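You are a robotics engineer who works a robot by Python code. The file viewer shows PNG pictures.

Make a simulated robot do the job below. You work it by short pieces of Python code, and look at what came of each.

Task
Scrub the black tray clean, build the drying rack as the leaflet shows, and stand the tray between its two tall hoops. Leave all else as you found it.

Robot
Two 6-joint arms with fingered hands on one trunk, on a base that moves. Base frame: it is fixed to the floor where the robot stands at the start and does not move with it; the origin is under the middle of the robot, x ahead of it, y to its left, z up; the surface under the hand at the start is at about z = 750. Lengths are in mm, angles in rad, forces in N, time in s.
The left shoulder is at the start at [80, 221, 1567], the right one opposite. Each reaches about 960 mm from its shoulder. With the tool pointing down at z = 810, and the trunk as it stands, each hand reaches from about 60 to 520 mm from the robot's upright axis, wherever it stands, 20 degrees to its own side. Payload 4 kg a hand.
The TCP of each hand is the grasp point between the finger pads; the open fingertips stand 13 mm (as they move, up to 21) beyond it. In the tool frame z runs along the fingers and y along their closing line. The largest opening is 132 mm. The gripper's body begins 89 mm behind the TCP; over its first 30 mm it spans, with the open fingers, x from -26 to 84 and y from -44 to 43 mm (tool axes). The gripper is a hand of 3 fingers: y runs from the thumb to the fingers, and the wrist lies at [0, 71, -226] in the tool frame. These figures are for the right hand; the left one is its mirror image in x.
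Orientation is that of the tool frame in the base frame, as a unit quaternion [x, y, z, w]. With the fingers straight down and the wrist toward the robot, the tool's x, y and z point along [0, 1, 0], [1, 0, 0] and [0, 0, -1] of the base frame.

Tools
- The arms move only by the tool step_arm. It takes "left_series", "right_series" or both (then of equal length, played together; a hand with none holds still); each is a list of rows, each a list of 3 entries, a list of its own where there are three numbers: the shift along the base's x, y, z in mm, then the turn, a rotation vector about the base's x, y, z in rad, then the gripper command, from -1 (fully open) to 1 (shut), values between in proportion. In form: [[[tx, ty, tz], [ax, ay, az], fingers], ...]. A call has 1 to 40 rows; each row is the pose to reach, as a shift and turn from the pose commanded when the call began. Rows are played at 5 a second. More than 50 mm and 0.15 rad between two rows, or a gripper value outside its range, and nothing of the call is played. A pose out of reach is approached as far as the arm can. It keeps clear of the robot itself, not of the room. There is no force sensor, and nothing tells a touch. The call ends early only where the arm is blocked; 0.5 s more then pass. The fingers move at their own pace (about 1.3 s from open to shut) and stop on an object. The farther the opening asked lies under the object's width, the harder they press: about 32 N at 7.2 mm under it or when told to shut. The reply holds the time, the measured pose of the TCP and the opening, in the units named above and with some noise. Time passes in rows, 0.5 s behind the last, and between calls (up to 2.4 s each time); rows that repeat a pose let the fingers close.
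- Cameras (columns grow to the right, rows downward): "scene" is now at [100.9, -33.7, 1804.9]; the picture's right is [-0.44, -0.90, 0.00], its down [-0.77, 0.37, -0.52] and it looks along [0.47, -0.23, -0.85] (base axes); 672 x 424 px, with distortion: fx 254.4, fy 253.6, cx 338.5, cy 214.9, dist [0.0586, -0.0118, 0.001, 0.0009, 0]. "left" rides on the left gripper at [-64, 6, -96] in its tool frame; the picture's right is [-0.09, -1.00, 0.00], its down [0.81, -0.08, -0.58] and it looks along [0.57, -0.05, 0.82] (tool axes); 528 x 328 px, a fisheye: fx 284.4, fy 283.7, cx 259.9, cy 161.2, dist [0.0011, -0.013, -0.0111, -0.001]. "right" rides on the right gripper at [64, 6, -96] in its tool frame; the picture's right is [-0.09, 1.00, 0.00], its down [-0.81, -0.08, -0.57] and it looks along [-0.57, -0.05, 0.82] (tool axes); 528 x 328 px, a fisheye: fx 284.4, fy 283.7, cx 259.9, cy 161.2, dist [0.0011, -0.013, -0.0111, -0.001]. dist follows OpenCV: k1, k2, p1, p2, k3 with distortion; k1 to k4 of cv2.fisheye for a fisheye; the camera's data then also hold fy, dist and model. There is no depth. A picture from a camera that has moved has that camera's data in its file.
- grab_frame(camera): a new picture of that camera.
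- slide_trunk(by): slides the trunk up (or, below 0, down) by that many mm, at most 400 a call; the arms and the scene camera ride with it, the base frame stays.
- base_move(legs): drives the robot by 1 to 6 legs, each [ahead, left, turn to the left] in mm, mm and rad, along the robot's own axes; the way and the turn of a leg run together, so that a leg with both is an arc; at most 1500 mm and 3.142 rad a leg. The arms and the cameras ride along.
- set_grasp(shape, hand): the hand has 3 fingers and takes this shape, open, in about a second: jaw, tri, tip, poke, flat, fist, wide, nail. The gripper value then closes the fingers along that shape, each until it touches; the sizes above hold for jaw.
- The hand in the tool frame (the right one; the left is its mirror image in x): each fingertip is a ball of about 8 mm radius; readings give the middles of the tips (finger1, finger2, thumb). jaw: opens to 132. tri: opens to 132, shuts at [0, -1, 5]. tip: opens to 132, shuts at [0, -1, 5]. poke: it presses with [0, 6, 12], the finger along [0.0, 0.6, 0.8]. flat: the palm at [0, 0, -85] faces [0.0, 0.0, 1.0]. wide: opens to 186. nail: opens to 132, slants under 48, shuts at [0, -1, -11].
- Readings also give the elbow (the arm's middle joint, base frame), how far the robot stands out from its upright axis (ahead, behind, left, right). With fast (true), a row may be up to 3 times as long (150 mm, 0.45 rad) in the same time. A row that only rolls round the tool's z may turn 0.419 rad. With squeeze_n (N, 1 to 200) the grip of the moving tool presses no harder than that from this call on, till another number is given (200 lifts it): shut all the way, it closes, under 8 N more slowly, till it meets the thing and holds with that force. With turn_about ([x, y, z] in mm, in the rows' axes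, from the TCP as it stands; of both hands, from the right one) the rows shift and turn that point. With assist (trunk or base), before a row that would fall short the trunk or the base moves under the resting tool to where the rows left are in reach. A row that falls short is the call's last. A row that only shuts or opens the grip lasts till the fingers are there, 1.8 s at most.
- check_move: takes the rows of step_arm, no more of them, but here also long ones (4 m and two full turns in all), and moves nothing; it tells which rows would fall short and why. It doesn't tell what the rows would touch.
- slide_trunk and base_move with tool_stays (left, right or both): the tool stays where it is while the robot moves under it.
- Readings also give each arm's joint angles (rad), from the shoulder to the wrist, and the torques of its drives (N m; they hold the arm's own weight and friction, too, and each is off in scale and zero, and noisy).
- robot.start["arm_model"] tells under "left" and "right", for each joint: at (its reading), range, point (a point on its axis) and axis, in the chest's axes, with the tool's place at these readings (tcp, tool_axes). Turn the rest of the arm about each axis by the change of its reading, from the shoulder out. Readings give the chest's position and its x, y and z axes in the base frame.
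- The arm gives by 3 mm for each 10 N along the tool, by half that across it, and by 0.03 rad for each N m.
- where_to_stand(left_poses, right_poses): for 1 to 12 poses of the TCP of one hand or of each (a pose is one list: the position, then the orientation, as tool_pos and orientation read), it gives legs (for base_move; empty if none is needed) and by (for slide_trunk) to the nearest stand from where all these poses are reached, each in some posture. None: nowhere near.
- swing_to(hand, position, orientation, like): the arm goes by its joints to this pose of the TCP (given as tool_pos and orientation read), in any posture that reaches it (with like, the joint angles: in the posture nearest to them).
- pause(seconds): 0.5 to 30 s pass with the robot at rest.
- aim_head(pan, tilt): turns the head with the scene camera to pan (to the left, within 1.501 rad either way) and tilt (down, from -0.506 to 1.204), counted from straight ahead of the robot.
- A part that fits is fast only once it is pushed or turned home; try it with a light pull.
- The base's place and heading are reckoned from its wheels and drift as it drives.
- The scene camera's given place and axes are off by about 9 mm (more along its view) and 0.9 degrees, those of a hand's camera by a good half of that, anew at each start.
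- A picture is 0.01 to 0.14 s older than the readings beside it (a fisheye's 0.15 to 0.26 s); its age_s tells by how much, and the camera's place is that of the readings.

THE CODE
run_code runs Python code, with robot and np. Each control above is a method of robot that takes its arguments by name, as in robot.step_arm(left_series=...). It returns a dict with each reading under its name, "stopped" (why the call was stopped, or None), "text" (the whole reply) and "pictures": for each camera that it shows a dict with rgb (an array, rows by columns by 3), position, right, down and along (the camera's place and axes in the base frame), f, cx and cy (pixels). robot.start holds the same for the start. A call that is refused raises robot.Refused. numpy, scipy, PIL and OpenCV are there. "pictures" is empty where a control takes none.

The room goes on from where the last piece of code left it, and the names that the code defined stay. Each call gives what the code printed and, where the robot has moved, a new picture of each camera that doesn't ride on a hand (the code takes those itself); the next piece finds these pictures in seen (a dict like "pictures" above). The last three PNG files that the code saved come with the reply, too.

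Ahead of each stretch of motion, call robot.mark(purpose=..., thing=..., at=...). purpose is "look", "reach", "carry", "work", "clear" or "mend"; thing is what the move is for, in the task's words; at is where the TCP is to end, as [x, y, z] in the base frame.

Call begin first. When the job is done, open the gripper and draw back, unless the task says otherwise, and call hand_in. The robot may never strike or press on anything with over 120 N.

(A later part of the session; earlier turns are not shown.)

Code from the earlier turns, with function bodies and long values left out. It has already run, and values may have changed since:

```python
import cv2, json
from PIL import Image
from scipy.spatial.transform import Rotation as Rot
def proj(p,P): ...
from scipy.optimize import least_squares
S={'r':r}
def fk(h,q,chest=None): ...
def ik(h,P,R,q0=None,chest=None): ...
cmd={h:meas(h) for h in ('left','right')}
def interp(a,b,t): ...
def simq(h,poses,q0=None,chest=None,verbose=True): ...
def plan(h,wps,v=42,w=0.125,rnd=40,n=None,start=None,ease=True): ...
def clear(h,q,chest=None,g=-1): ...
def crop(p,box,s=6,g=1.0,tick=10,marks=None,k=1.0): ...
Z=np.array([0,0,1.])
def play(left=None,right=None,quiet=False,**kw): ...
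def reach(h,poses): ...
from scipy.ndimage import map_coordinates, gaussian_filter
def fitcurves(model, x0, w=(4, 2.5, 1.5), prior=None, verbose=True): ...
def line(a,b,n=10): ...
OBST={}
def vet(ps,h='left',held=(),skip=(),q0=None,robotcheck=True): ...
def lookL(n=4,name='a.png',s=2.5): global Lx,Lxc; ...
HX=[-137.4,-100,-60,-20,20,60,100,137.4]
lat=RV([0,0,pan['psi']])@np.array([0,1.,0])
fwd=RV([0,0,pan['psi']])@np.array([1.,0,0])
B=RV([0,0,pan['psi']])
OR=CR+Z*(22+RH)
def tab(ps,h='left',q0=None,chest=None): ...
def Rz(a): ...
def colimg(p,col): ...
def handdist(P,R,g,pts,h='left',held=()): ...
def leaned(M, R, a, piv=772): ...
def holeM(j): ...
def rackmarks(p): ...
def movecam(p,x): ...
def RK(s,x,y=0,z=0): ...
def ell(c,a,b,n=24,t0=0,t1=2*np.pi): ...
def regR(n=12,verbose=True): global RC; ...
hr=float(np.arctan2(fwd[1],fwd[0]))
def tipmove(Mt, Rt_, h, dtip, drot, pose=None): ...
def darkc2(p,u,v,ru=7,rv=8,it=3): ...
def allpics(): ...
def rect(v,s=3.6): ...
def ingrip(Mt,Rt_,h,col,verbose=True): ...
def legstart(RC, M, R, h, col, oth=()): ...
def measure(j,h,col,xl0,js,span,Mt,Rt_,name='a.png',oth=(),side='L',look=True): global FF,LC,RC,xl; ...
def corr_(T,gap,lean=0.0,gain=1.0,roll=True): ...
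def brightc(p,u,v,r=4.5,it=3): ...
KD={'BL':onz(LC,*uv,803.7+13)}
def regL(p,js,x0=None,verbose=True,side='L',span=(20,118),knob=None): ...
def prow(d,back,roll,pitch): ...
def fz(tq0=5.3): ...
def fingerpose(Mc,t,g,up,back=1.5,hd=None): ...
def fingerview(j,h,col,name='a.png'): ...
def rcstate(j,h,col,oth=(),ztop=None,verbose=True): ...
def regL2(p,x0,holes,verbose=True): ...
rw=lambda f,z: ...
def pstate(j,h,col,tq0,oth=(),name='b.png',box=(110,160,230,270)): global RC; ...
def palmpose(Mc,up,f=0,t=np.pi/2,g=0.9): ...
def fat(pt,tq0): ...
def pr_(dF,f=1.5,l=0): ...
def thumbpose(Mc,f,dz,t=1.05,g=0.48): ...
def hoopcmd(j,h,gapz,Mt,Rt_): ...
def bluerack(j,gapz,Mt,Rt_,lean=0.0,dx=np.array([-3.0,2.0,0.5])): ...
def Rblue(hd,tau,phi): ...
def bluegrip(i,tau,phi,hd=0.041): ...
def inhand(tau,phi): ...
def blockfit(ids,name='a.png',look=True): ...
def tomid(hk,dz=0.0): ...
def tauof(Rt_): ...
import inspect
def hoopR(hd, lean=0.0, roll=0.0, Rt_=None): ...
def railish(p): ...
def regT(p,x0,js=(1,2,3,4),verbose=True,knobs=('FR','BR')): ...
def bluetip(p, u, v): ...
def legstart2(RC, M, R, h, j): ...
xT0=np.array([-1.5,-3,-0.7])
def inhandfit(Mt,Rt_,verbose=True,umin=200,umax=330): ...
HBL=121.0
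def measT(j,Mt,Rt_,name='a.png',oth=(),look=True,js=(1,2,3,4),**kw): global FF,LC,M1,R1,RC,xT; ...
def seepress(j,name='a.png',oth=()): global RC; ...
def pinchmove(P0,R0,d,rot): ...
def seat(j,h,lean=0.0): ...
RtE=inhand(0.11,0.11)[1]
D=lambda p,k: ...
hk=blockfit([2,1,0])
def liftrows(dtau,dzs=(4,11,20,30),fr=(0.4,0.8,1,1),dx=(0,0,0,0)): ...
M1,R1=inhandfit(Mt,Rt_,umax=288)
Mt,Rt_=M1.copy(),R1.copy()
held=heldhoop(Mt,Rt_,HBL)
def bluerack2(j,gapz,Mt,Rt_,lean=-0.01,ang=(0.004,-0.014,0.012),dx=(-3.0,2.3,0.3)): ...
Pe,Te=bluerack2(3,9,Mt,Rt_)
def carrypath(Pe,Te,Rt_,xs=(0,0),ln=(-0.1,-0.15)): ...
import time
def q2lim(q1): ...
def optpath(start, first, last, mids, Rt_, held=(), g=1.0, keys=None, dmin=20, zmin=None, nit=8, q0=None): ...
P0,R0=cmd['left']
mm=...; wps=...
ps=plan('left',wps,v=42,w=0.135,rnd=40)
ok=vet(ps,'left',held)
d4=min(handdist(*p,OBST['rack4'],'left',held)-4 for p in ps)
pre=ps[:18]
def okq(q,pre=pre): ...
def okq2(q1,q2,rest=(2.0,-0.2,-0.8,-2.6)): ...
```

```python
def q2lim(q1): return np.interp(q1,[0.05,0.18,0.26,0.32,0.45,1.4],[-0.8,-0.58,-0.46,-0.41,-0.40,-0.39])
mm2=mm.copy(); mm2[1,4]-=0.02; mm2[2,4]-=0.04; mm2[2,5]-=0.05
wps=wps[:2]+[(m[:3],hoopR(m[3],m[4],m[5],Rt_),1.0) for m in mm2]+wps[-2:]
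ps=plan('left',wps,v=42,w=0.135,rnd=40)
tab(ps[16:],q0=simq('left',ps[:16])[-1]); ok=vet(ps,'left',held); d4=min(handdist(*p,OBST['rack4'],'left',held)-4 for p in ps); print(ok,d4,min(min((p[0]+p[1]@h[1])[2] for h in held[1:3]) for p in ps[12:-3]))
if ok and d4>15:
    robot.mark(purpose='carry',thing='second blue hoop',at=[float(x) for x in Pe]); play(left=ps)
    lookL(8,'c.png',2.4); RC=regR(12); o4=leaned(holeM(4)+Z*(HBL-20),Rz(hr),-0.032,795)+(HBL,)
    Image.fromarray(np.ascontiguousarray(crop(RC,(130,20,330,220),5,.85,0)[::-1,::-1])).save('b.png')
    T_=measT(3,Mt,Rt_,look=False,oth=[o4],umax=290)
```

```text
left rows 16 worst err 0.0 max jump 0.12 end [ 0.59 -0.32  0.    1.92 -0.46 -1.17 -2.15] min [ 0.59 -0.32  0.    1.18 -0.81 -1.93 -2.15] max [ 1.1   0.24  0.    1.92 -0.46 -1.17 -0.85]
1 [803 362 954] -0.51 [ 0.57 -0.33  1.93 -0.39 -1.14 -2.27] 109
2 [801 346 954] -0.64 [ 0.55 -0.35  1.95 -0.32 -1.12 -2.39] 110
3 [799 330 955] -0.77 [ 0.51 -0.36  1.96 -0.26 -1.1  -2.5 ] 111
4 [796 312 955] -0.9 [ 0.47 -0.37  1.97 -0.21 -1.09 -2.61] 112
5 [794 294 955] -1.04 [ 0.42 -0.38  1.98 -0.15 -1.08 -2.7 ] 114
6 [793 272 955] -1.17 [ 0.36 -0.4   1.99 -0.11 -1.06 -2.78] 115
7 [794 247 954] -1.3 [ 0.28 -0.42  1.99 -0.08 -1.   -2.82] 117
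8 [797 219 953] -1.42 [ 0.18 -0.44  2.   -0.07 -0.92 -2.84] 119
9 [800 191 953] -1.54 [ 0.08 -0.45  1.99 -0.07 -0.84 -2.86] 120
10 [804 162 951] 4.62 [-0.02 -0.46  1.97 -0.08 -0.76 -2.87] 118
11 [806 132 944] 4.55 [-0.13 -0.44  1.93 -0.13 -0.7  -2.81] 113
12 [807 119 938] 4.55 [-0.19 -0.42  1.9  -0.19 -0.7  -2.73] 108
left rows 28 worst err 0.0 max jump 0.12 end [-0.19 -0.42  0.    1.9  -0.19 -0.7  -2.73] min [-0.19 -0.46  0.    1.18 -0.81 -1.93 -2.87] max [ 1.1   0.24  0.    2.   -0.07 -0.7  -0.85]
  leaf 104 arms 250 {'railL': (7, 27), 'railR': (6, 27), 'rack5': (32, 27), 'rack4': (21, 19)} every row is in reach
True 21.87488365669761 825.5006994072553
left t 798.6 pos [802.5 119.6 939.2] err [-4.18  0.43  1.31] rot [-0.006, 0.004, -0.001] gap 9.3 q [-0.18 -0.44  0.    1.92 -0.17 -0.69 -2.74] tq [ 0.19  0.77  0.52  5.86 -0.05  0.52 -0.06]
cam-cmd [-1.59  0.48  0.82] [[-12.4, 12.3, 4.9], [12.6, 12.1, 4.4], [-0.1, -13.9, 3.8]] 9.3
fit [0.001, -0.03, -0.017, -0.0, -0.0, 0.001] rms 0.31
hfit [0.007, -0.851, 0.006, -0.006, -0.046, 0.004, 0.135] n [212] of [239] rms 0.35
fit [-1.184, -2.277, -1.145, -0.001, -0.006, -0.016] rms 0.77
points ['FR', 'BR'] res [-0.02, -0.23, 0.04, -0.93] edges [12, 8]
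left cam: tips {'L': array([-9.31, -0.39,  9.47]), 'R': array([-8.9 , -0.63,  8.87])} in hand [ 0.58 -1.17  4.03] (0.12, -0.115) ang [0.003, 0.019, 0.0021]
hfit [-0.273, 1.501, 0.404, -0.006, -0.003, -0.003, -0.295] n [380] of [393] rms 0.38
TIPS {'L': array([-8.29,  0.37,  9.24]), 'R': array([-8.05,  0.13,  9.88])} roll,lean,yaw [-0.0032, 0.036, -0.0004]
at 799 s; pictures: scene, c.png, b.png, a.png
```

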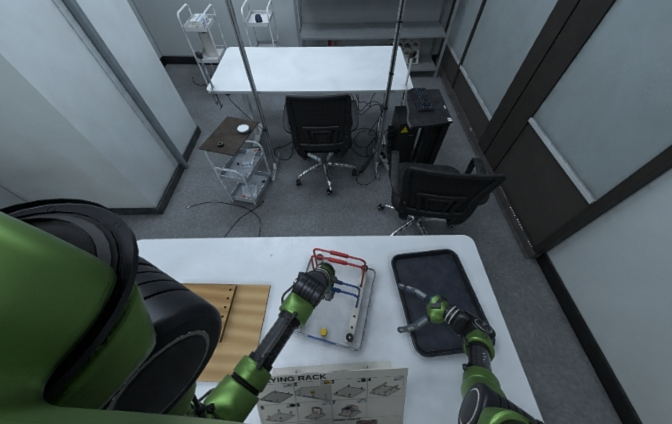

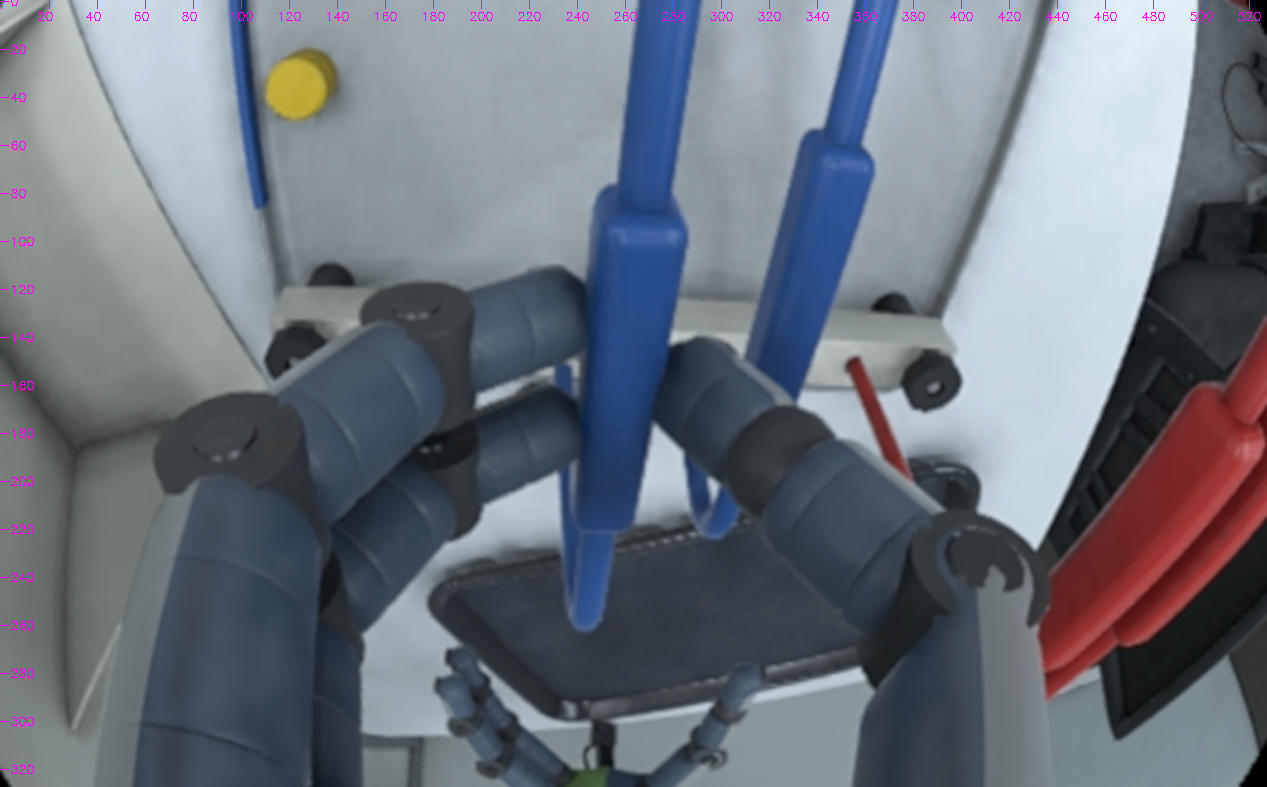

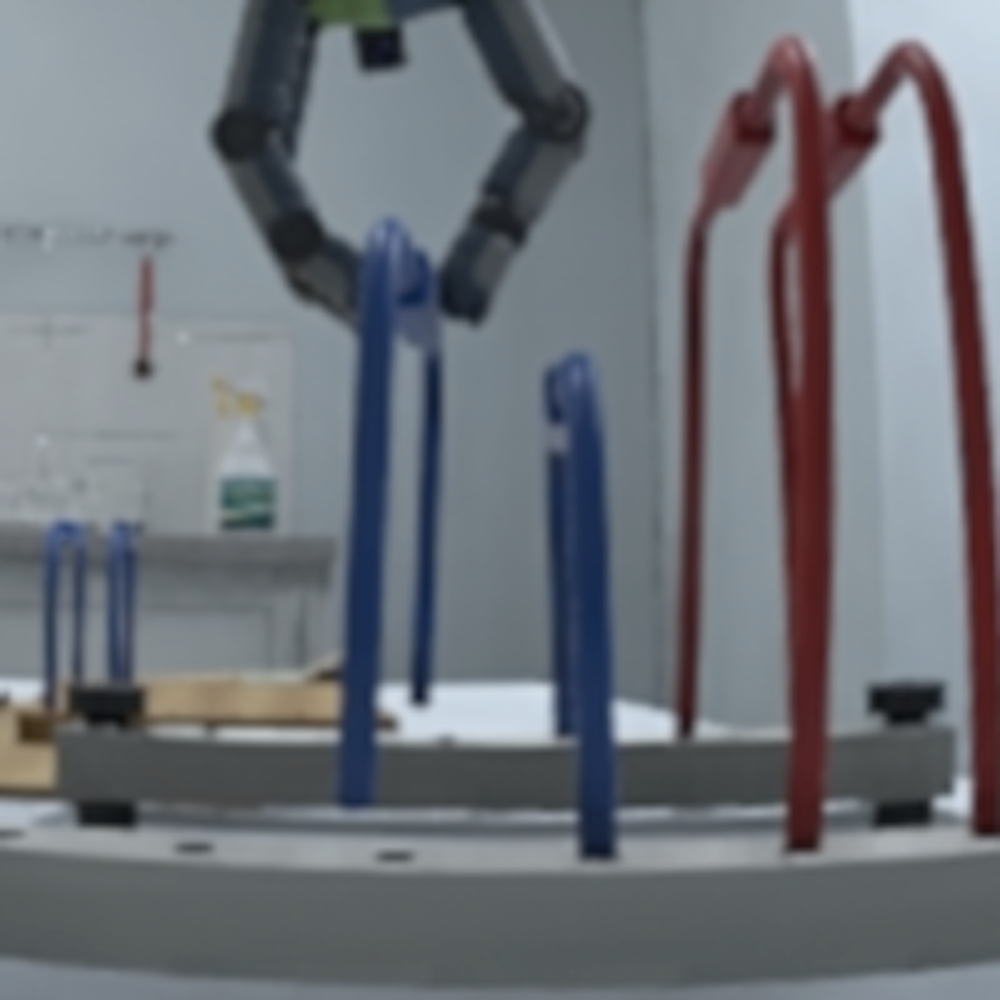

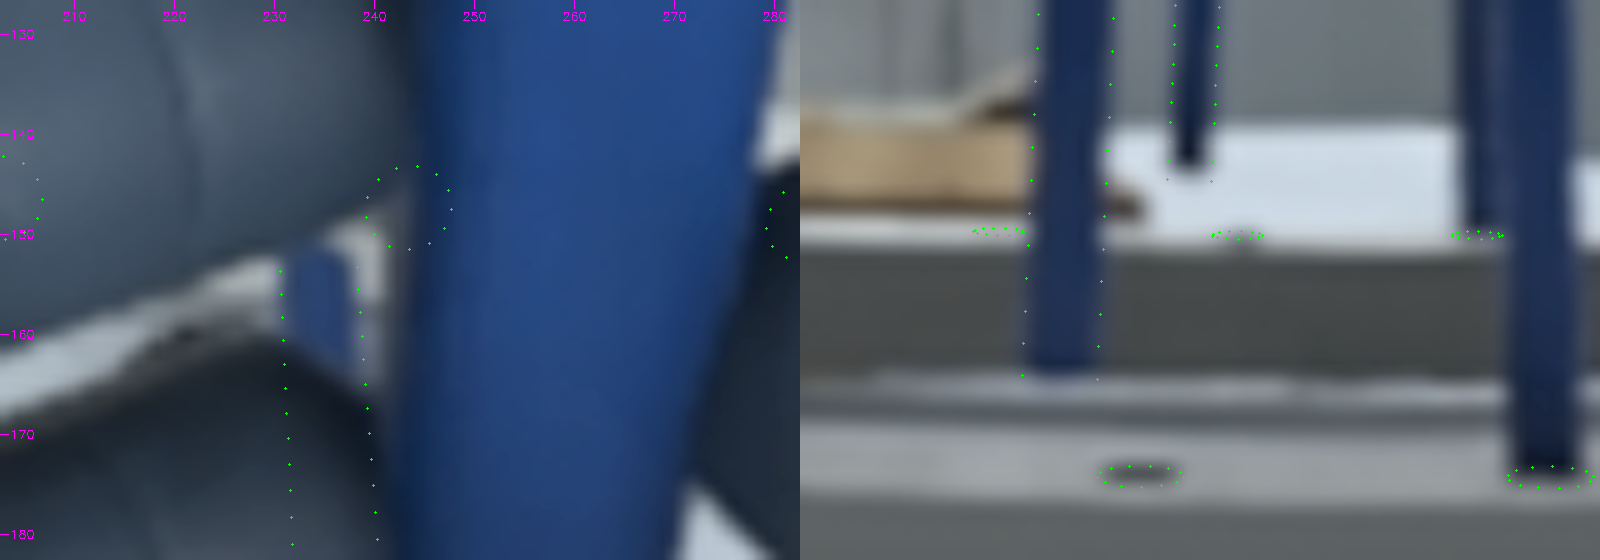

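```python
LC,xT,Cs=regT(Lxc,np.r_[xT0,0,0,0],knobs=('BR',))
def railmarks(c): 
    return [u for (y,z) in ((12.95,0),(12.95,-23.13),(-12.95,0)) for u in proj(c,np.array([RK('R',a,y,z) for a in np.linspace(-151.3,151.3,61)]))]
Image.fromarray(crop(LC,(100,105,410,185),6,.85,10,rackmarks(LC)+railmarks(LC)+list(proj(LC,np.array([KD['FR'],KD['BR']]))))).save('a.png')
print([ (np.round(B.T@(C[0]-OR)),len(C)) for C in Cs])
```

```text
fit [-2.226, -4.695, -1.201, -0.0, 0.001, -0.0] rms 0.35
points ['BR'] res [-0.0, -0.14] edges [12, 4]
[(array([87., 13.,  0.]), 12), (array([ 87., -13.,   0.]), 4)]
at 799 s; pictures: a.png
```

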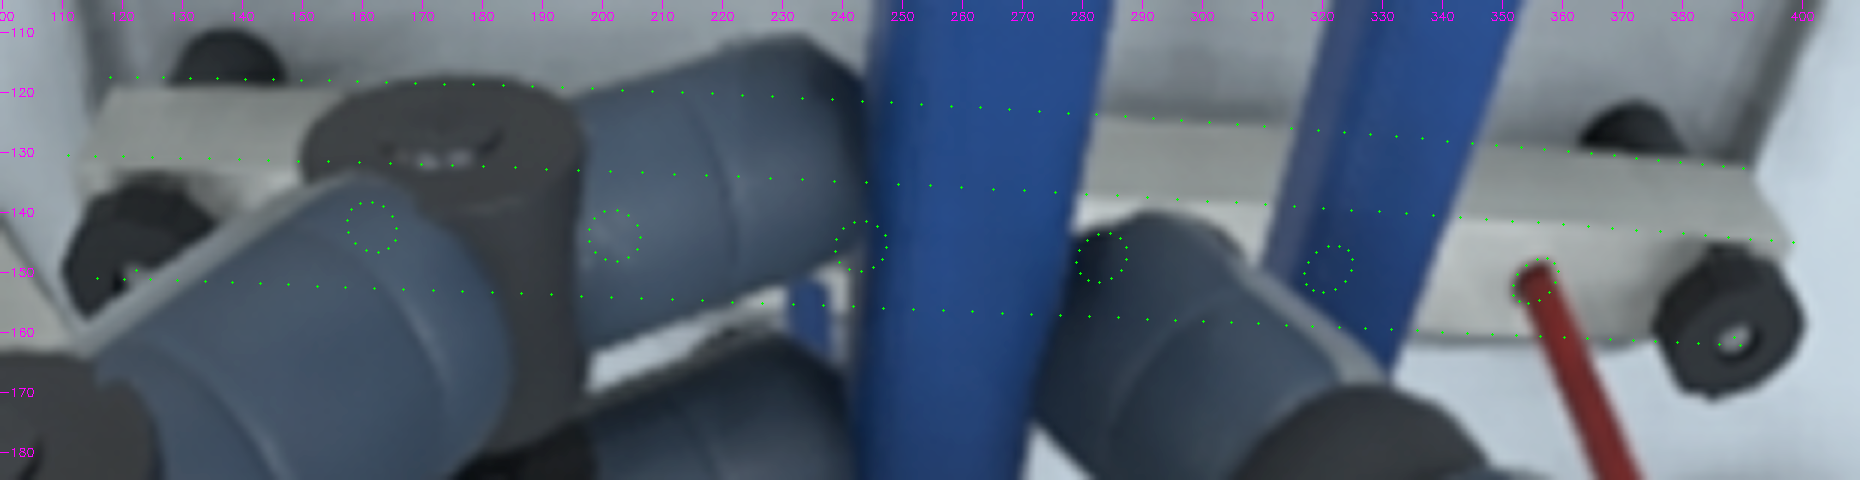

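```python
def regT(p,x0,js=(1,2,3,4),verbose=True,knobs=('FR','BR')):
    x=np.array(x0,float); im=gaussian_filter(p['rgb'].astype(float),(0.7,0.7,0)); g=im.mean(2); rl=(g>112)&(np.abs(im[...,2]-im[...,0])/g<0.1)
    colm=cv2.dilate(((colimg(p,'r')>0.08)|(colimg(p,'b')>0.075)&(g<125)).astype(np.uint8),np.ones((3,3),np.uint8))>0; rl&=~colm
    at=lambda m,uv:m[np.round(uv[:,1]).astype(int).clip(0,327),np.round(uv[:,0]).astype(int).clip(0,527)]
    for it in range(2):
        c=movecam(p,x); pts=[]; used=[]
        for k in knobs:
            b,ct=brightc(p,*proj(c,KD[k])[0],r=4.5 if it else 6); ring=b+6*np.c_[np.cos(np.arange(12)*.52),np.sin(np.arange(12)*.52)]
            if ct>45 and at(g,ring).max()<85: pts.append((KD[k],b)); used.append(k)
        for j in js:
            X=RK('R',HX[j])
            if at(rl,proj(c,ell(X,6.6,7.6))).mean()>0.8: pts.append((X,darkc2(p,*proj(c,X)[0],4.8,5.2)[0])); used.append(j)
        pr=lambda x:np.r_[np.concatenate([(proj(movecam(p,x),X)[0]-h)*3 for X,h in pts]+[np.zeros(0)]),(x[:3]-x0[:3])/3,x[3:]/0.008]
        x=least_squares(pr,x,loss='soft_l1').x
    for it in range(2):
        c=movecam(p,x); Cs=[]; xs=np.arange(-149,150,2.)
        for (y,z,tests) in ((12.95,0,((12.95,-5),(9.5,0))),(12.95,-23.13,((12.95,-17.5),(12.95,-13)))):
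            C=np.array([RK('R',a,y,z) for a in xs]); good=~at(colm,proj(c,C)+[0,-2.5])
            for ty,tz in tests: good&=at(rl,proj(c,np.array([RK('R',a,ty,tz) for a in xs])))
            lab=np.cumsum(np.r_[1,np.diff(good.astype(int))!=0]); Cs+=[C[lab==l][1:-1] for l in np.unique(lab[good]) if (lab==l).sum()>4]
        for e in (-1,1):
            C=line(RK('R',e*151.26,12.95,-19),RK('R',e*151.26,12.95,-4),6)
            if at(rl,proj(c,C-fwd*e*4)).all(): Cs.append(C)
        x=fitcurves(lambda x:[(movecam(p,x),C) for C in Cs],x,w=(2,1.2),prior=pr,verbose=verbose and it)
    if verbose: print('points',used,'res',np.round(pr(x)[:2*len(pts)]/3,2).tolist(),'edges',[len(C) for C in Cs])
    return movecam(p,x),x,Cs
T_=measT(3,Mt,Rt_,look=False,oth=[o4],umax=290)
_,_,Cs=regT(Lxc,np.r_[xT0,0,0,0],verbose=False)
Image.fromarray(crop(LC,(100,105,410,185),6,.85,10,rackmarks(LC)+[u for C in Cs for u in proj(LC,C)]+list(proj(LC,np.array([KD['FR'],KD['BR']]))))).save('b.png')
```

```text
hfit [0.007, -0.851, 0.006, -0.006, -0.046, 0.004, 0.135] n [212] of [239] rms 0.35
fit [-1.387, -3.609, -1.071, -0.001, -0.001, -0.008] rms 0.29
points ['BR'] res [0.05, -0.6] edges [4, 18, 13, 12, 25, 6, 6]
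left cam: tips {'L': array([-10.48,  -1.79,   9.47]), 'R': array([-8.54, -2.02,  9.  ])} in hand [ 0.58 -1.17  4.03] (0.12, -0.115) ang [0.0022, 0.024, 0.0097]
hfit [-0.213, 1.966, 0.145, -0.01, 0.002, 0.002, -0.31] n [380] of [392] rms 0.38
TIPS {'L': array([-8.21, -0.97,  8.69]), 'R': array([-7.91, -1.2 , 10.09])} roll,lean,yaw [-0.007, 0.0355, -0.0001]
at 799 s; pictures: a.png, b.png
```

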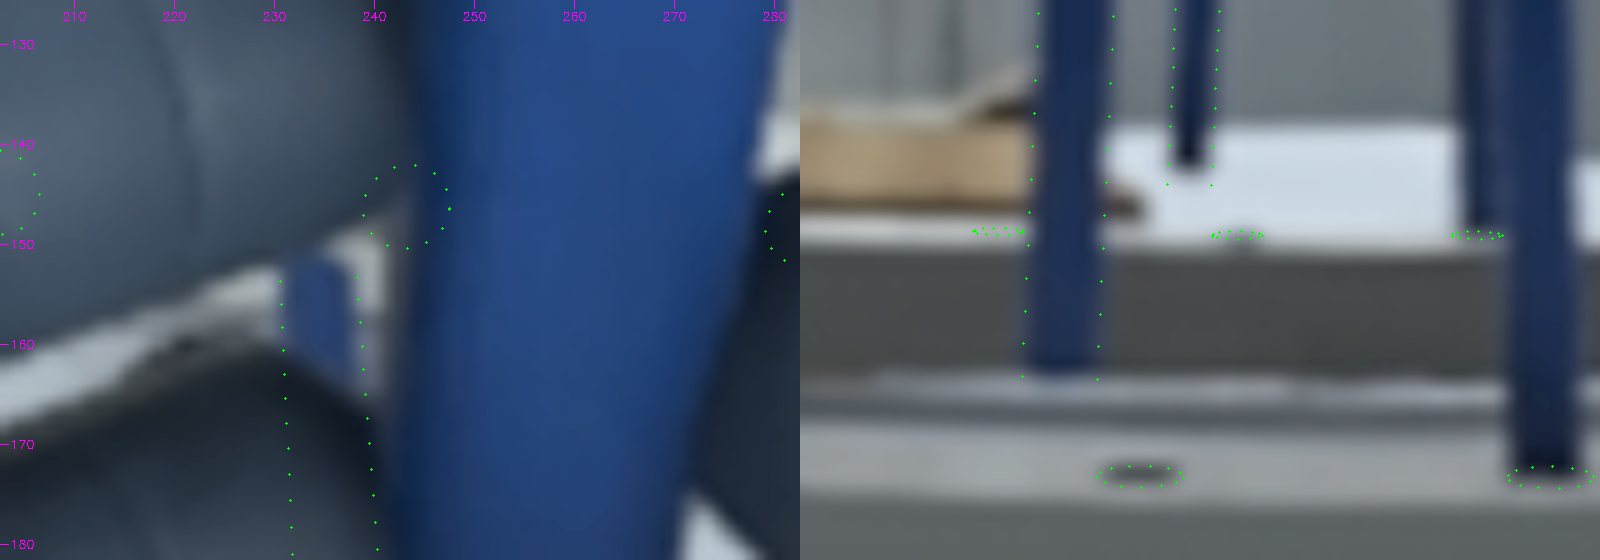

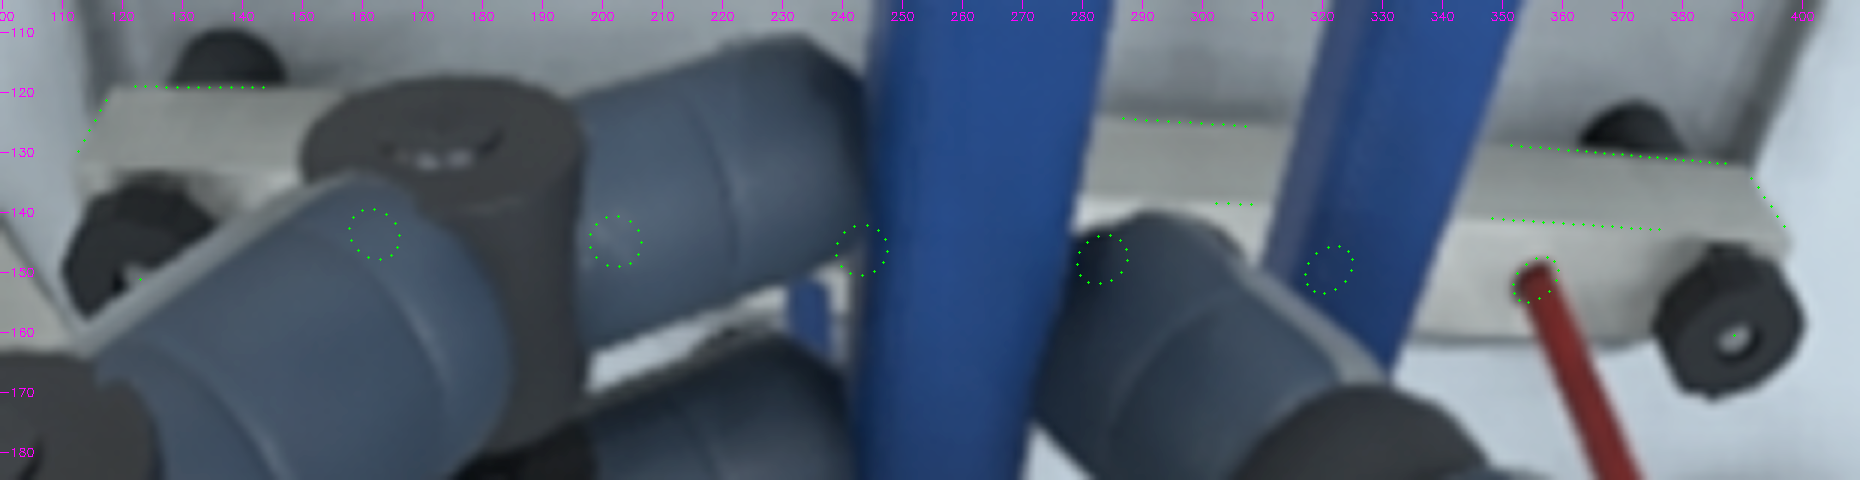

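```python
Mt,Rt_=M1.copy(),R1.copy()
P,R=tipmove(Mt,Rt_,HBL,[8.0,0.9,-6.6],[0,-0.045,-0.001])
robot.mark(purpose='carry',thing='second blue hoop',at=[float(x) for x in P])
play(left=plan('left',[(P,R)],v=4,w=0.025))
T_=measT(3,Mt,Rt_,oth=[o4],umax=290)
```

```text
left t 799.7 pos [805.6 122.4 930.4] err [-3.6   2.81 -0.81] rot [-0.008, 0.007, 0.001] gap 9.3 q [-0.17 -0.45  0.    1.89 -0.19 -0.61 -2.73] tq [ 0.19  0.52  0.58  5.57 -0.23  0.69 -0.01]
cam-cmd [-2.34  2.32 -0.51] [[-12.4, 12.3, 4.9], [12.6, 12.1, 4.4], [-0.1, -13.9, 3.8]] 9.3
hfit [0.168, -0.018, 0.373, 0.001, 0.0, -0.001, 0.155] n [209] of [251] rms 0.33
fit [-2.157, -3.288, -0.217, -0.002, 0.001, -0.004] rms 0.29
points ['BR'] res [0.05, -0.55] edges [17, 6, 7, 11, 22, 6, 6]
left cam: tips {'L': array([-4.77,  0.23,  1.66]), 'R': array([-2.51,  0.01,  2.01])} in hand [ 0.75 -1.19  4.4 ] (0.12, -0.114) ang [-0.0017, -0.0177, 0.0113]
hfit [0.652, 1.033, 1.976, 0.002, 0.007, -0.005, -0.38] n [365] of [381] rms 0.41
TIPS {'L': array([-2.07,  1.54,  3.87]), 'R': array([-1.79,  1.3 ,  3.74])} roll,lean,yaw [0.0006, -0.0011, -0.0001]
at 800 s; pictures: scene, a.png
```

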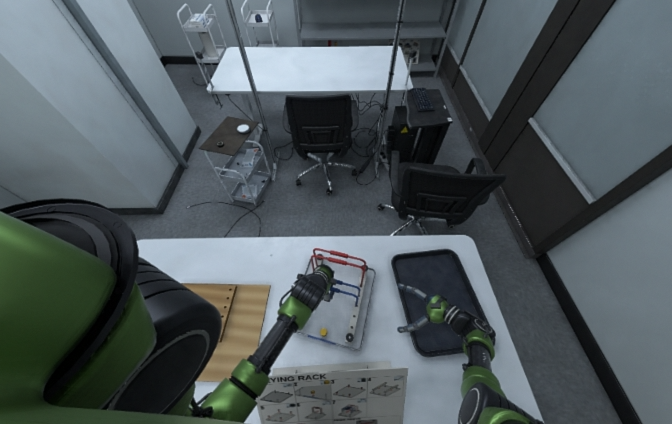

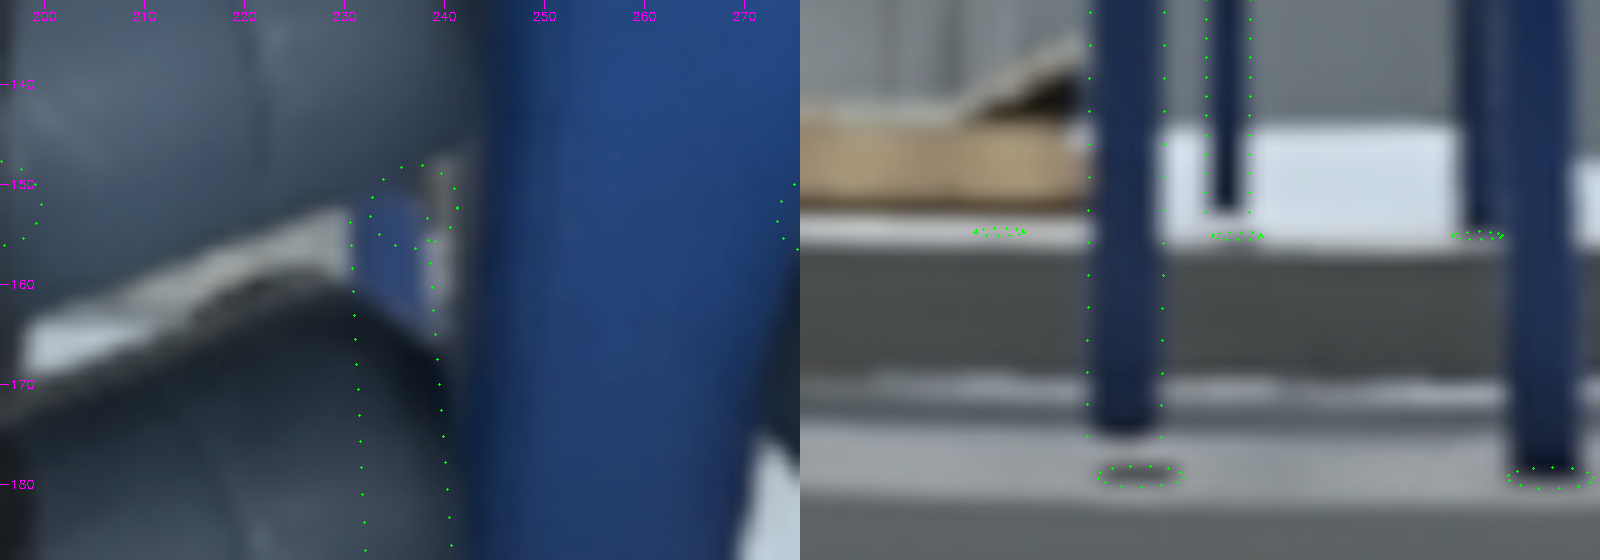

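```python
rows=[tipmove(Mt,Rt_,HBL,d,[0,0,0])+(1.0,) for d in ([1.7,-1.8,-1.0],[1.7,-1.8,-2.4],[1.7,-1.8,-4.6],[1.7,-1.8,-6.8])]
robot.mark(purpose='work',thing='second blue hoop',at=[float(x) for x in rows[-1][0]-Z*17])
play(left=rows); seepress(3)
```

```text
left t 800.9 pos [807.9 120.3 924.4] err [-2.62  2.8  -0.01] rot [-0.008, 0.007, 0.001] gap 8.2 q [-0.17 -0.44  0.    1.86 -0.2  -0.59 -2.72] tq [ 0.13  1.42  0.59  5.55 -0.12  0.73 -0.04]
cam-cmd [-2.26  2.75 -2.69] [[-12.4, 12.3, 4.9], [12.6, 12.1, 4.4], [-0.2, -13.0, 3.6]] 8.2
F 0.1
at 801 s; pictures: scene, a.png
```

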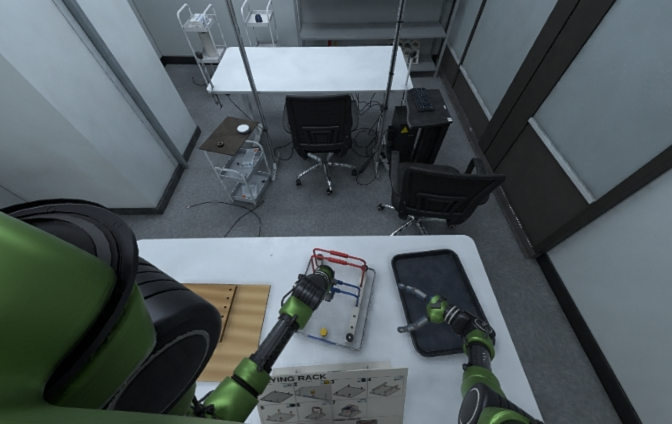

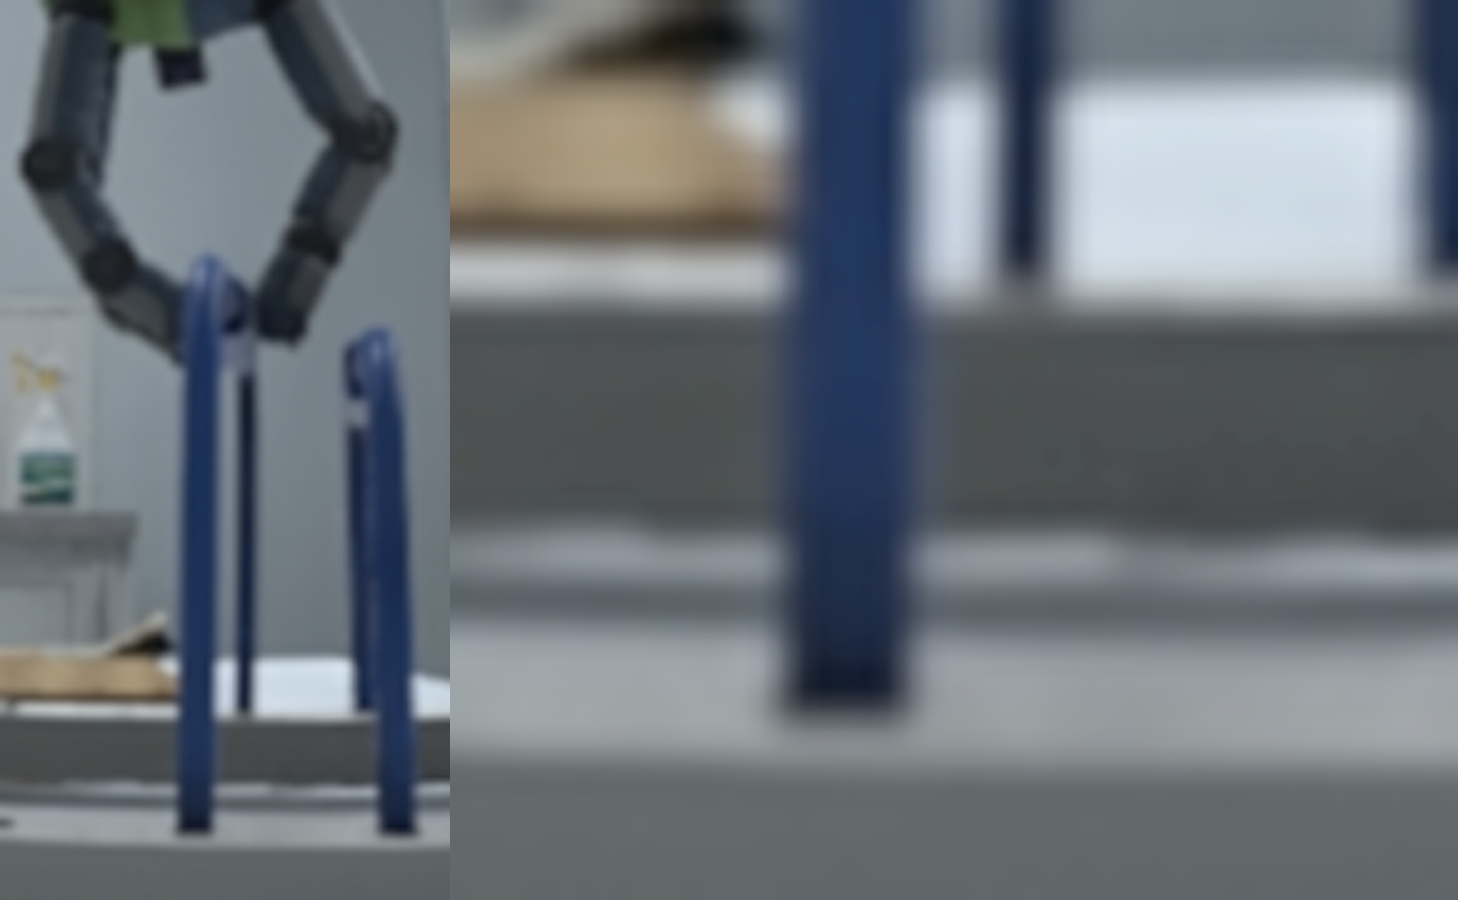

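```python
P0,R0=cmd['left'][0].copy(),cmd['left'][1].copy()
rows=[pinchmove(P0,R0,[f,0,-dz],[0,0,0])+(1.0,) for f,dz in ((-0.2,5),(-0.4,11),(-0.6,16),(-0.7,19),(-0.7,21))]
play(left=rows); seepress(3); M_,R_=rcstate(3,HBL,'b',oth=[o4])
```

```text
left t 802.3 pos [807.1 119.3 906.8] err [-2.73  1.66  3.39] rot [-0.012, 0.003, 0.0] gap 8.6 q [-0.18 -0.43  0.    1.8  -0.23 -0.55 -2.69] tq [ 0.2  -0.34  0.64  2.66  0.05 -0.01 -0.09]
cam-cmd [-1.53  1.65  2.68] [[-12.4, 12.3, 4.9], [12.3, 12.3, 4.4], [-0.2, -13.2, 4.1]] 8.6
F 6.8
RC: bar z 904.63 depth 20.07 top fwd,lat [ 0.01 -0.02] roll,lean,yaw [0.0, -0.0025, 0.0011]
at 802 s; pictures: scene, a.png
```

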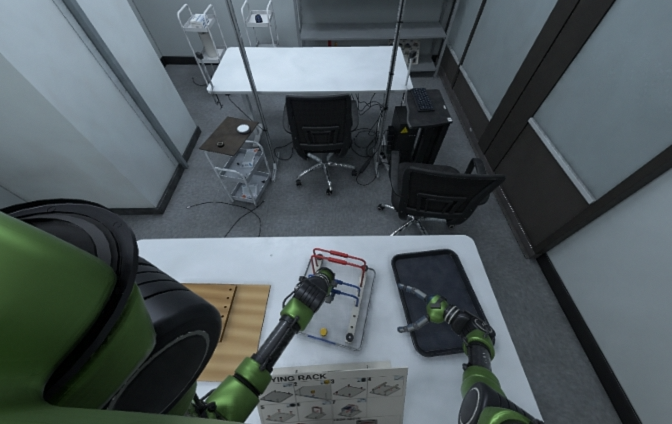

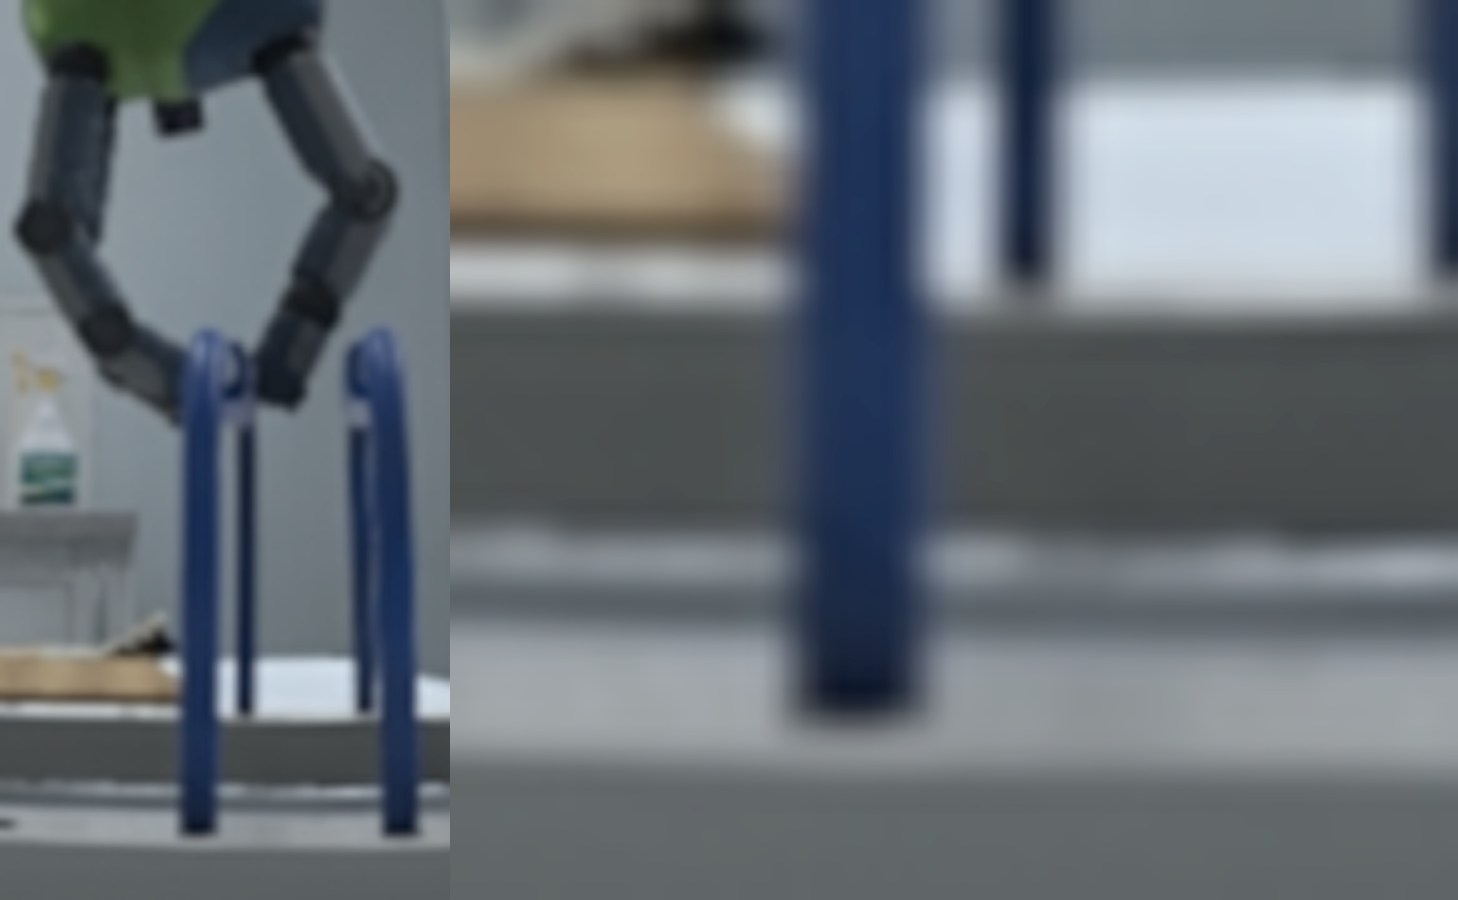

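```python
OBST['rack3']=seat(3,HBL,0.0)
def goblue(i,tau,j,name,mids=None,go=True):
    global hk,RC
    P0,R0=cmd['left'][0].copy(),cmd['left'][1].copy()
    rel=[pinchmove(P0,R0,[f,l,dz],[ro,0,0])+(0.74,) for f,l,dz,ro in ((0,0,3,0),(0,4,13,0.01),(0,20,27,0.05))]
    Pg,Rg=bluegrip(i,tau,0.1); Pg=Pg+[6.3,-1.8,1.0]; Rg=Rz(0.006)@Rg; Ppre=Pg+Z*19
    mids=mids or [((812,205,942),hoopR(-3.0,0.0,-0.08,RtE)),((818,275,945),hoopR(-2.62,-0.03,0,RtE)),((828,350,945),hoopR(-2.1,0.0,0,RtE)),((812,435,945),hoopR(-1.5,0.0,0,RtE)),((Pg[0]+80,525,940),hoopR(-0.8,0.0,0,RtE))]
    wps=mids+[(Pg+[6,-12,42],Rz(-0.08)@Rg,0.74),(Ppre,Rg,0.74)]
    ps=rel+plan('left',wps,v=44,w=0.14,rnd=40,start=rel[-1]); sk=('rack%d'%j,'rack%d'%(j+1),'hoop%d'%i)
    ok=vet(ps,'left',skip=sk); dd=[min(D(p,k) for p in ps[2:]) for k in sk]; print(len(ps),ok,dd,[D(p,sk[1]) for p in rel])
    if not(ok and min(dd)>6 and go): tab(ps); return
    robot.mark(purpose='clear',thing='blue hoop in the rack',at=[float(x) for x in rel[-1][0]]); play(left=ps[:3],quiet=True)
    robot.mark(purpose='reach',thing=name,at=[float(x) for x in Pg]); play(left=ps[3:])
    hk=blockfit(list(range(i,-1,-1))); print(tomid(hk)); RC=regR(12)
    Image.fromarray(np.ascontiguousarray(crop(RC,(100,20,330,240),4,.85,0)[::-1,::-1])).save('b.png')
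goblue(1,0.19,3,'third blue hoop')
```

```text
left rows 29 worst err 0.0 max jump 0.11 end [ 1.19  0.25  0.    1.09 -0.73 -1.87 -0.86] min [-0.19 -0.47  0.    1.09 -0.82 -1.89 -2.76] max [ 1.19  0.25  0.    1.95 -0.23 -0.55 -0.86]
  leaf 97 arms 232 {'hoop0': (17, 28), 'rack5': (26, 1)} every row is in reach
29 True [np.float64(6.0), np.float64(12.4), np.float64(8.4)] [np.float64(-0.8), np.float64(3.7), np.float64(12.4)]
1 [810 118 906] 4.55 [-0.19 -0.41  1.79 -0.25 -0.55 -2.67] 97
2 [811 122 916] 4.55 [-0.18 -0.42  1.83 -0.24 -0.58 -2.7 ] 101
3 [814 137 930] 4.54 [-0.14 -0.44  1.88 -0.23 -0.62 -2.76] 107
4 [813 153 933] 4.61 [-0.11 -0.45  1.9  -0.28 -0.65 -2.7 ] 110
5 [813 182 938] -1.53 [-0.05 -0.46  1.93 -0.35 -0.7  -2.6 ] 115
6 [813 209 941] -1.4 [ 0.02 -0.47  1.94 -0.39 -0.74 -2.53] 117
7 [815 235 943] -1.26 [ 0.11 -0.47  1.95 -0.41 -0.76 -2.47] 118
8 [817 259 944] -1.12 [ 0.2  -0.46  1.95 -0.42 -0.78 -2.42] 118
9 [819 281 945] -0.99 [ 0.27 -0.45  1.94 -0.46 -0.82 -2.33] 116
10 [822 302 945] -0.85 [ 0.31 -0.43  1.93 -0.52 -0.86 -2.22] 113
11 [824 322 945] -0.71 [ 0.34 -0.41  1.92 -0.59 -0.92 -2.1 ] 109
12 [825 342 945] -0.57 [ 0.38 -0.39  1.9  -0.65 -0.98 -2.  ] 105
13 [824 361 945] -0.44 [ 0.41 -0.36  1.88 -0.7  -1.05 -1.91] 103
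14 [822 381 945] -0.3 [ 0.45 -0.33  1.86 -0.73 -1.11 -1.83] 100
15 [818 400 945] -0.16 [ 0.49 -0.31  1.84 -0.76 -1.18 -1.76] 99
16 [814 420 945] -0.02 [ 0.54 -0.28  1.81 -0.78 -1.25 -1.69] 98
17 [807 438 944] 0.11 [ 0.59 -0.25  1.79 -0.79 -1.32 -1.63] 99
18 [800 456 944] 0.25 [ 0.64 -0.22  1.76 -0.8  -1.38 -1.57] 100
19 [790 474 943] 0.39 [ 0.69 -0.19  1.73 -0.81 -1.44 -1.51] 101
20 [781 492 942] 0.53 [ 0.74 -0.16  1.7  -0.81 -1.5  -1.45] 104
21 [770 509 941] 0.66 [ 0.79 -0.12  1.66 -0.82 -1.56 -1.39] 107
22 [759 526 939] 0.8 [ 0.85 -0.08  1.62 -0.82 -1.62 -1.33] 111
23 [747 543 937] 0.94 [ 0.9  -0.04  1.57 -0.82 -1.68 -1.27] 116
24 [735 560 935] 1.07 [ 0.96  0.    1.51 -0.82 -1.74 -1.21] 121
25 [722 576 933] 1.21 [ 1.01  0.05  1.45 -0.81 -1.79 -1.14] 126
26 [709 592 931] 1.34 [ 1.07  0.1   1.38 -0.8  -1.84 -1.08] 134
27 [696 609 927] 1.48 [ 1.12  0.16  1.29 -0.78 -1.88 -1.  ] 145
28 [686 623 917] 1.59 [ 1.17  0.21  1.18 -0.75 -1.89 -0.91] 156
29 [682 630 905] 1.64 [ 1.19  0.25  1.09 -0.73 -1.87 -0.86] 165
at 802 s; pictures: scene
```

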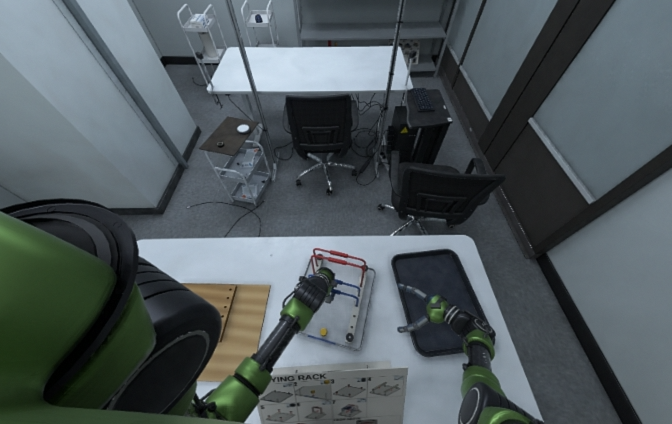

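```python
Pg=bluegrip(1,0.19,0.1)[0]
goblue(1,0.19,3,'third blue hoop',mids=[((812,200,947),hoopR(-3.0,0.0,-0.08,RtE)),((818,275,947),hoopR(-2.62,-0.04,0,RtE)),((828,350,945),hoopR(-2.1,0.0,0,RtE)),((812,435,945),hoopR(-1.5,0.0,0,RtE)),((Pg[0]+86,525,940),hoopR(-0.8,0.0,0,RtE))])
```

```text
left rows 29 worst err 0.0 max jump 0.12 end [ 1.19  0.25  0.    1.09 -0.73 -1.87 -0.86] min [-0.19 -0.47  0.    1.09 -0.82 -1.89 -2.76] max [ 1.19  0.25  0.    1.96 -0.23 -0.55 -0.86]
  leaf 97 arms 232 {'hoop0': (17, 28), 'rack5': (26, 1)} every row is in reach
29 True [np.float64(6.0), np.float64(12.4), np.float64(8.4)] [np.float64(-0.8), np.float64(3.7), np.float64(12.4)]
1 [810 118 906] 4.55 [-0.19 -0.41  1.79 -0.25 -0.55 -2.67] 97
2 [811 122 916] 4.55 [-0.18 -0.42  1.83 -0.24 -0.58 -2.7 ] 101
3 [814 137 930] 4.54 [-0.14 -0.44  1.88 -0.23 -0.62 -2.76] 107
4 [813 152 934] 4.61 [-0.12 -0.45  1.9  -0.28 -0.65 -2.69] 110
5 [813 178 941] -1.53 [-0.07 -0.46  1.93 -0.36 -0.72 -2.58] 115
6 [813 205 946] -1.4 [ 0.01 -0.47  1.95 -0.4  -0.76 -2.51] 118
7 [815 232 947] -1.26 [ 0.1  -0.47  1.96 -0.41 -0.78 -2.46] 119
8 [817 258 947] -1.12 [ 0.2  -0.46  1.96 -0.41 -0.8  -2.42] 118
9 [819 281 947] -0.99 [ 0.27 -0.45  1.95 -0.45 -0.83 -2.34] 116
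10 [822 302 946] -0.85 [ 0.31 -0.43  1.94 -0.51 -0.87 -2.23] 113
11 [824 322 946] -0.71 [ 0.34 -0.41  1.92 -0.59 -0.92 -2.11] 109
12 [825 342 945] -0.57 [ 0.38 -0.39  1.9  -0.65 -0.98 -2.  ] 106
13 [824 361 945] -0.44 [ 0.41 -0.36  1.88 -0.7  -1.05 -1.91] 103
14 [822 381 945] -0.3 [ 0.45 -0.33  1.86 -0.73 -1.11 -1.83] 100
15 [818 400 945] -0.16 [ 0.49 -0.31  1.84 -0.76 -1.18 -1.76] 99
16 [814 419 945] -0.02 [ 0.54 -0.28  1.81 -0.78 -1.25 -1.69] 98
17 [807 438 944] 0.11 [ 0.59 -0.25  1.79 -0.79 -1.32 -1.63] 99
18 [800 456 944] 0.25 [ 0.64 -0.22  1.76 -0.8  -1.38 -1.57] 100
19 [790 474 943] 0.39 [ 0.69 -0.19  1.73 -0.81 -1.44 -1.51] 101
20 [781 492 942] 0.52 [ 0.74 -0.16  1.7  -0.81 -1.5  -1.45] 104
21 [770 509 941] 0.66 [ 0.79 -0.12  1.66 -0.82 -1.56 -1.39] 107
22 [759 526 939] 0.8 [ 0.85 -0.08  1.62 -0.82 -1.62 -1.33] 111
23 [747 543 937] 0.94 [ 0.9  -0.04  1.57 -0.82 -1.68 -1.27] 116
24 [735 560 935] 1.07 [ 0.96  0.    1.51 -0.82 -1.74 -1.21] 121
25 [722 576 933] 1.21 [ 1.01  0.05  1.45 -0.81 -1.79 -1.14] 126
26 [709 592 931] 1.34 [ 1.07  0.1   1.38 -0.8  -1.84 -1.08] 134
27 [696 609 927] 1.48 [ 1.12  0.16  1.29 -0.78 -1.88 -1.  ] 145
28 [686 623 917] 1.59 [ 1.17  0.21  1.18 -0.75 -1.89 -0.92] 156
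29 [682 630 905] 1.64 [ 1.19  0.25  1.09 -0.73 -1.87 -0.86] 165
at 802 s; pictures: scene
```

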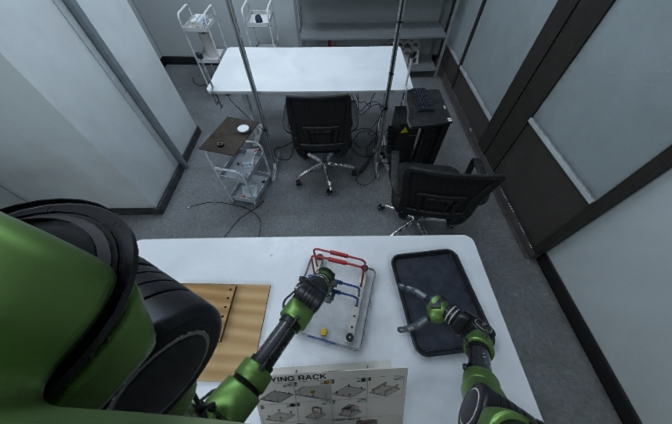

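```python
exec(inspect.getsource(goblue).replace('(0,4,13,0.01),(0,20,27,0.05)','(0,4,15,0.01),(0,20,31,0.05)'))
goblue(1,0.19,3,'third blue hoop',mids=[((812,200,945),hoopR(-3.0,0.0,-0.08,RtE)),((818,275,946),hoopR(-2.62,-0.04,0,RtE)),((828,350,945),hoopR(-2.1,0.0,0,RtE)),((812,435,945),hoopR(-1.5,0.0,0,RtE)),((Pg[0]+86,525,940),hoopR(-0.8,0.0,0,RtE))])
```

```text
left rows 29 worst err 0.0 max jump 0.12 end [ 1.19  0.25  0.    1.09 -0.73 -1.87 -0.86] min [-0.19 -0.47  0.    1.09 -0.82 -1.89 -2.77] max [ 1.19  0.25  0.    1.96 -0.22 -0.55 -0.86]
  leaf 97 arms 232 {'hoop0': (17, 28), 'rack5': (26, 1)} every row is in reach
29 True [np.float64(9.1), np.float64(15.7), np.float64(8.4)] [np.float64(-0.8), np.float64(4.6), np.float64(15.7)]
left t 810.0 pos [677.7 632.1 903.3] err [-4.72  2.48 -1.21] rot [0.009, -0.004, 0.002] gap 16.5 q [ 1.2   0.24  0.    1.11 -0.73 -1.86 -0.86] tq [-0.59  9.17  0.56  4.9  -0.65 -0.37 -0.06]
cam-cmd [-3.19  1.65 -1.41] [[-12.3, 16.6, 4.9], [11.7, 16.3, 4.9], [-0.1, -17.7, 4.6]] 16.5
hfit [2.415, -2.141, 1.479, -0.009, 0.011, 0.008, 0.023, -0.002, -0.001] n [421] of [523] rms 0.31
sleeve [678.01 631.63 881.08] in tool [-1.89  2.88 21.78]
  tip rel sleeve [ 16.51 -11.91  12.93]
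  tip rel sleeve [16.16 11.93 15.71]
  tip rel sleeve [-17.23  -0.59  20.61]
[  0.28   0.16 -17.47]
fit [0.01, 0.152, 0.002, -0.0, 0.0, -0.001] rms 0.31
at 810 s; pictures: scene, a.png, b.png
```

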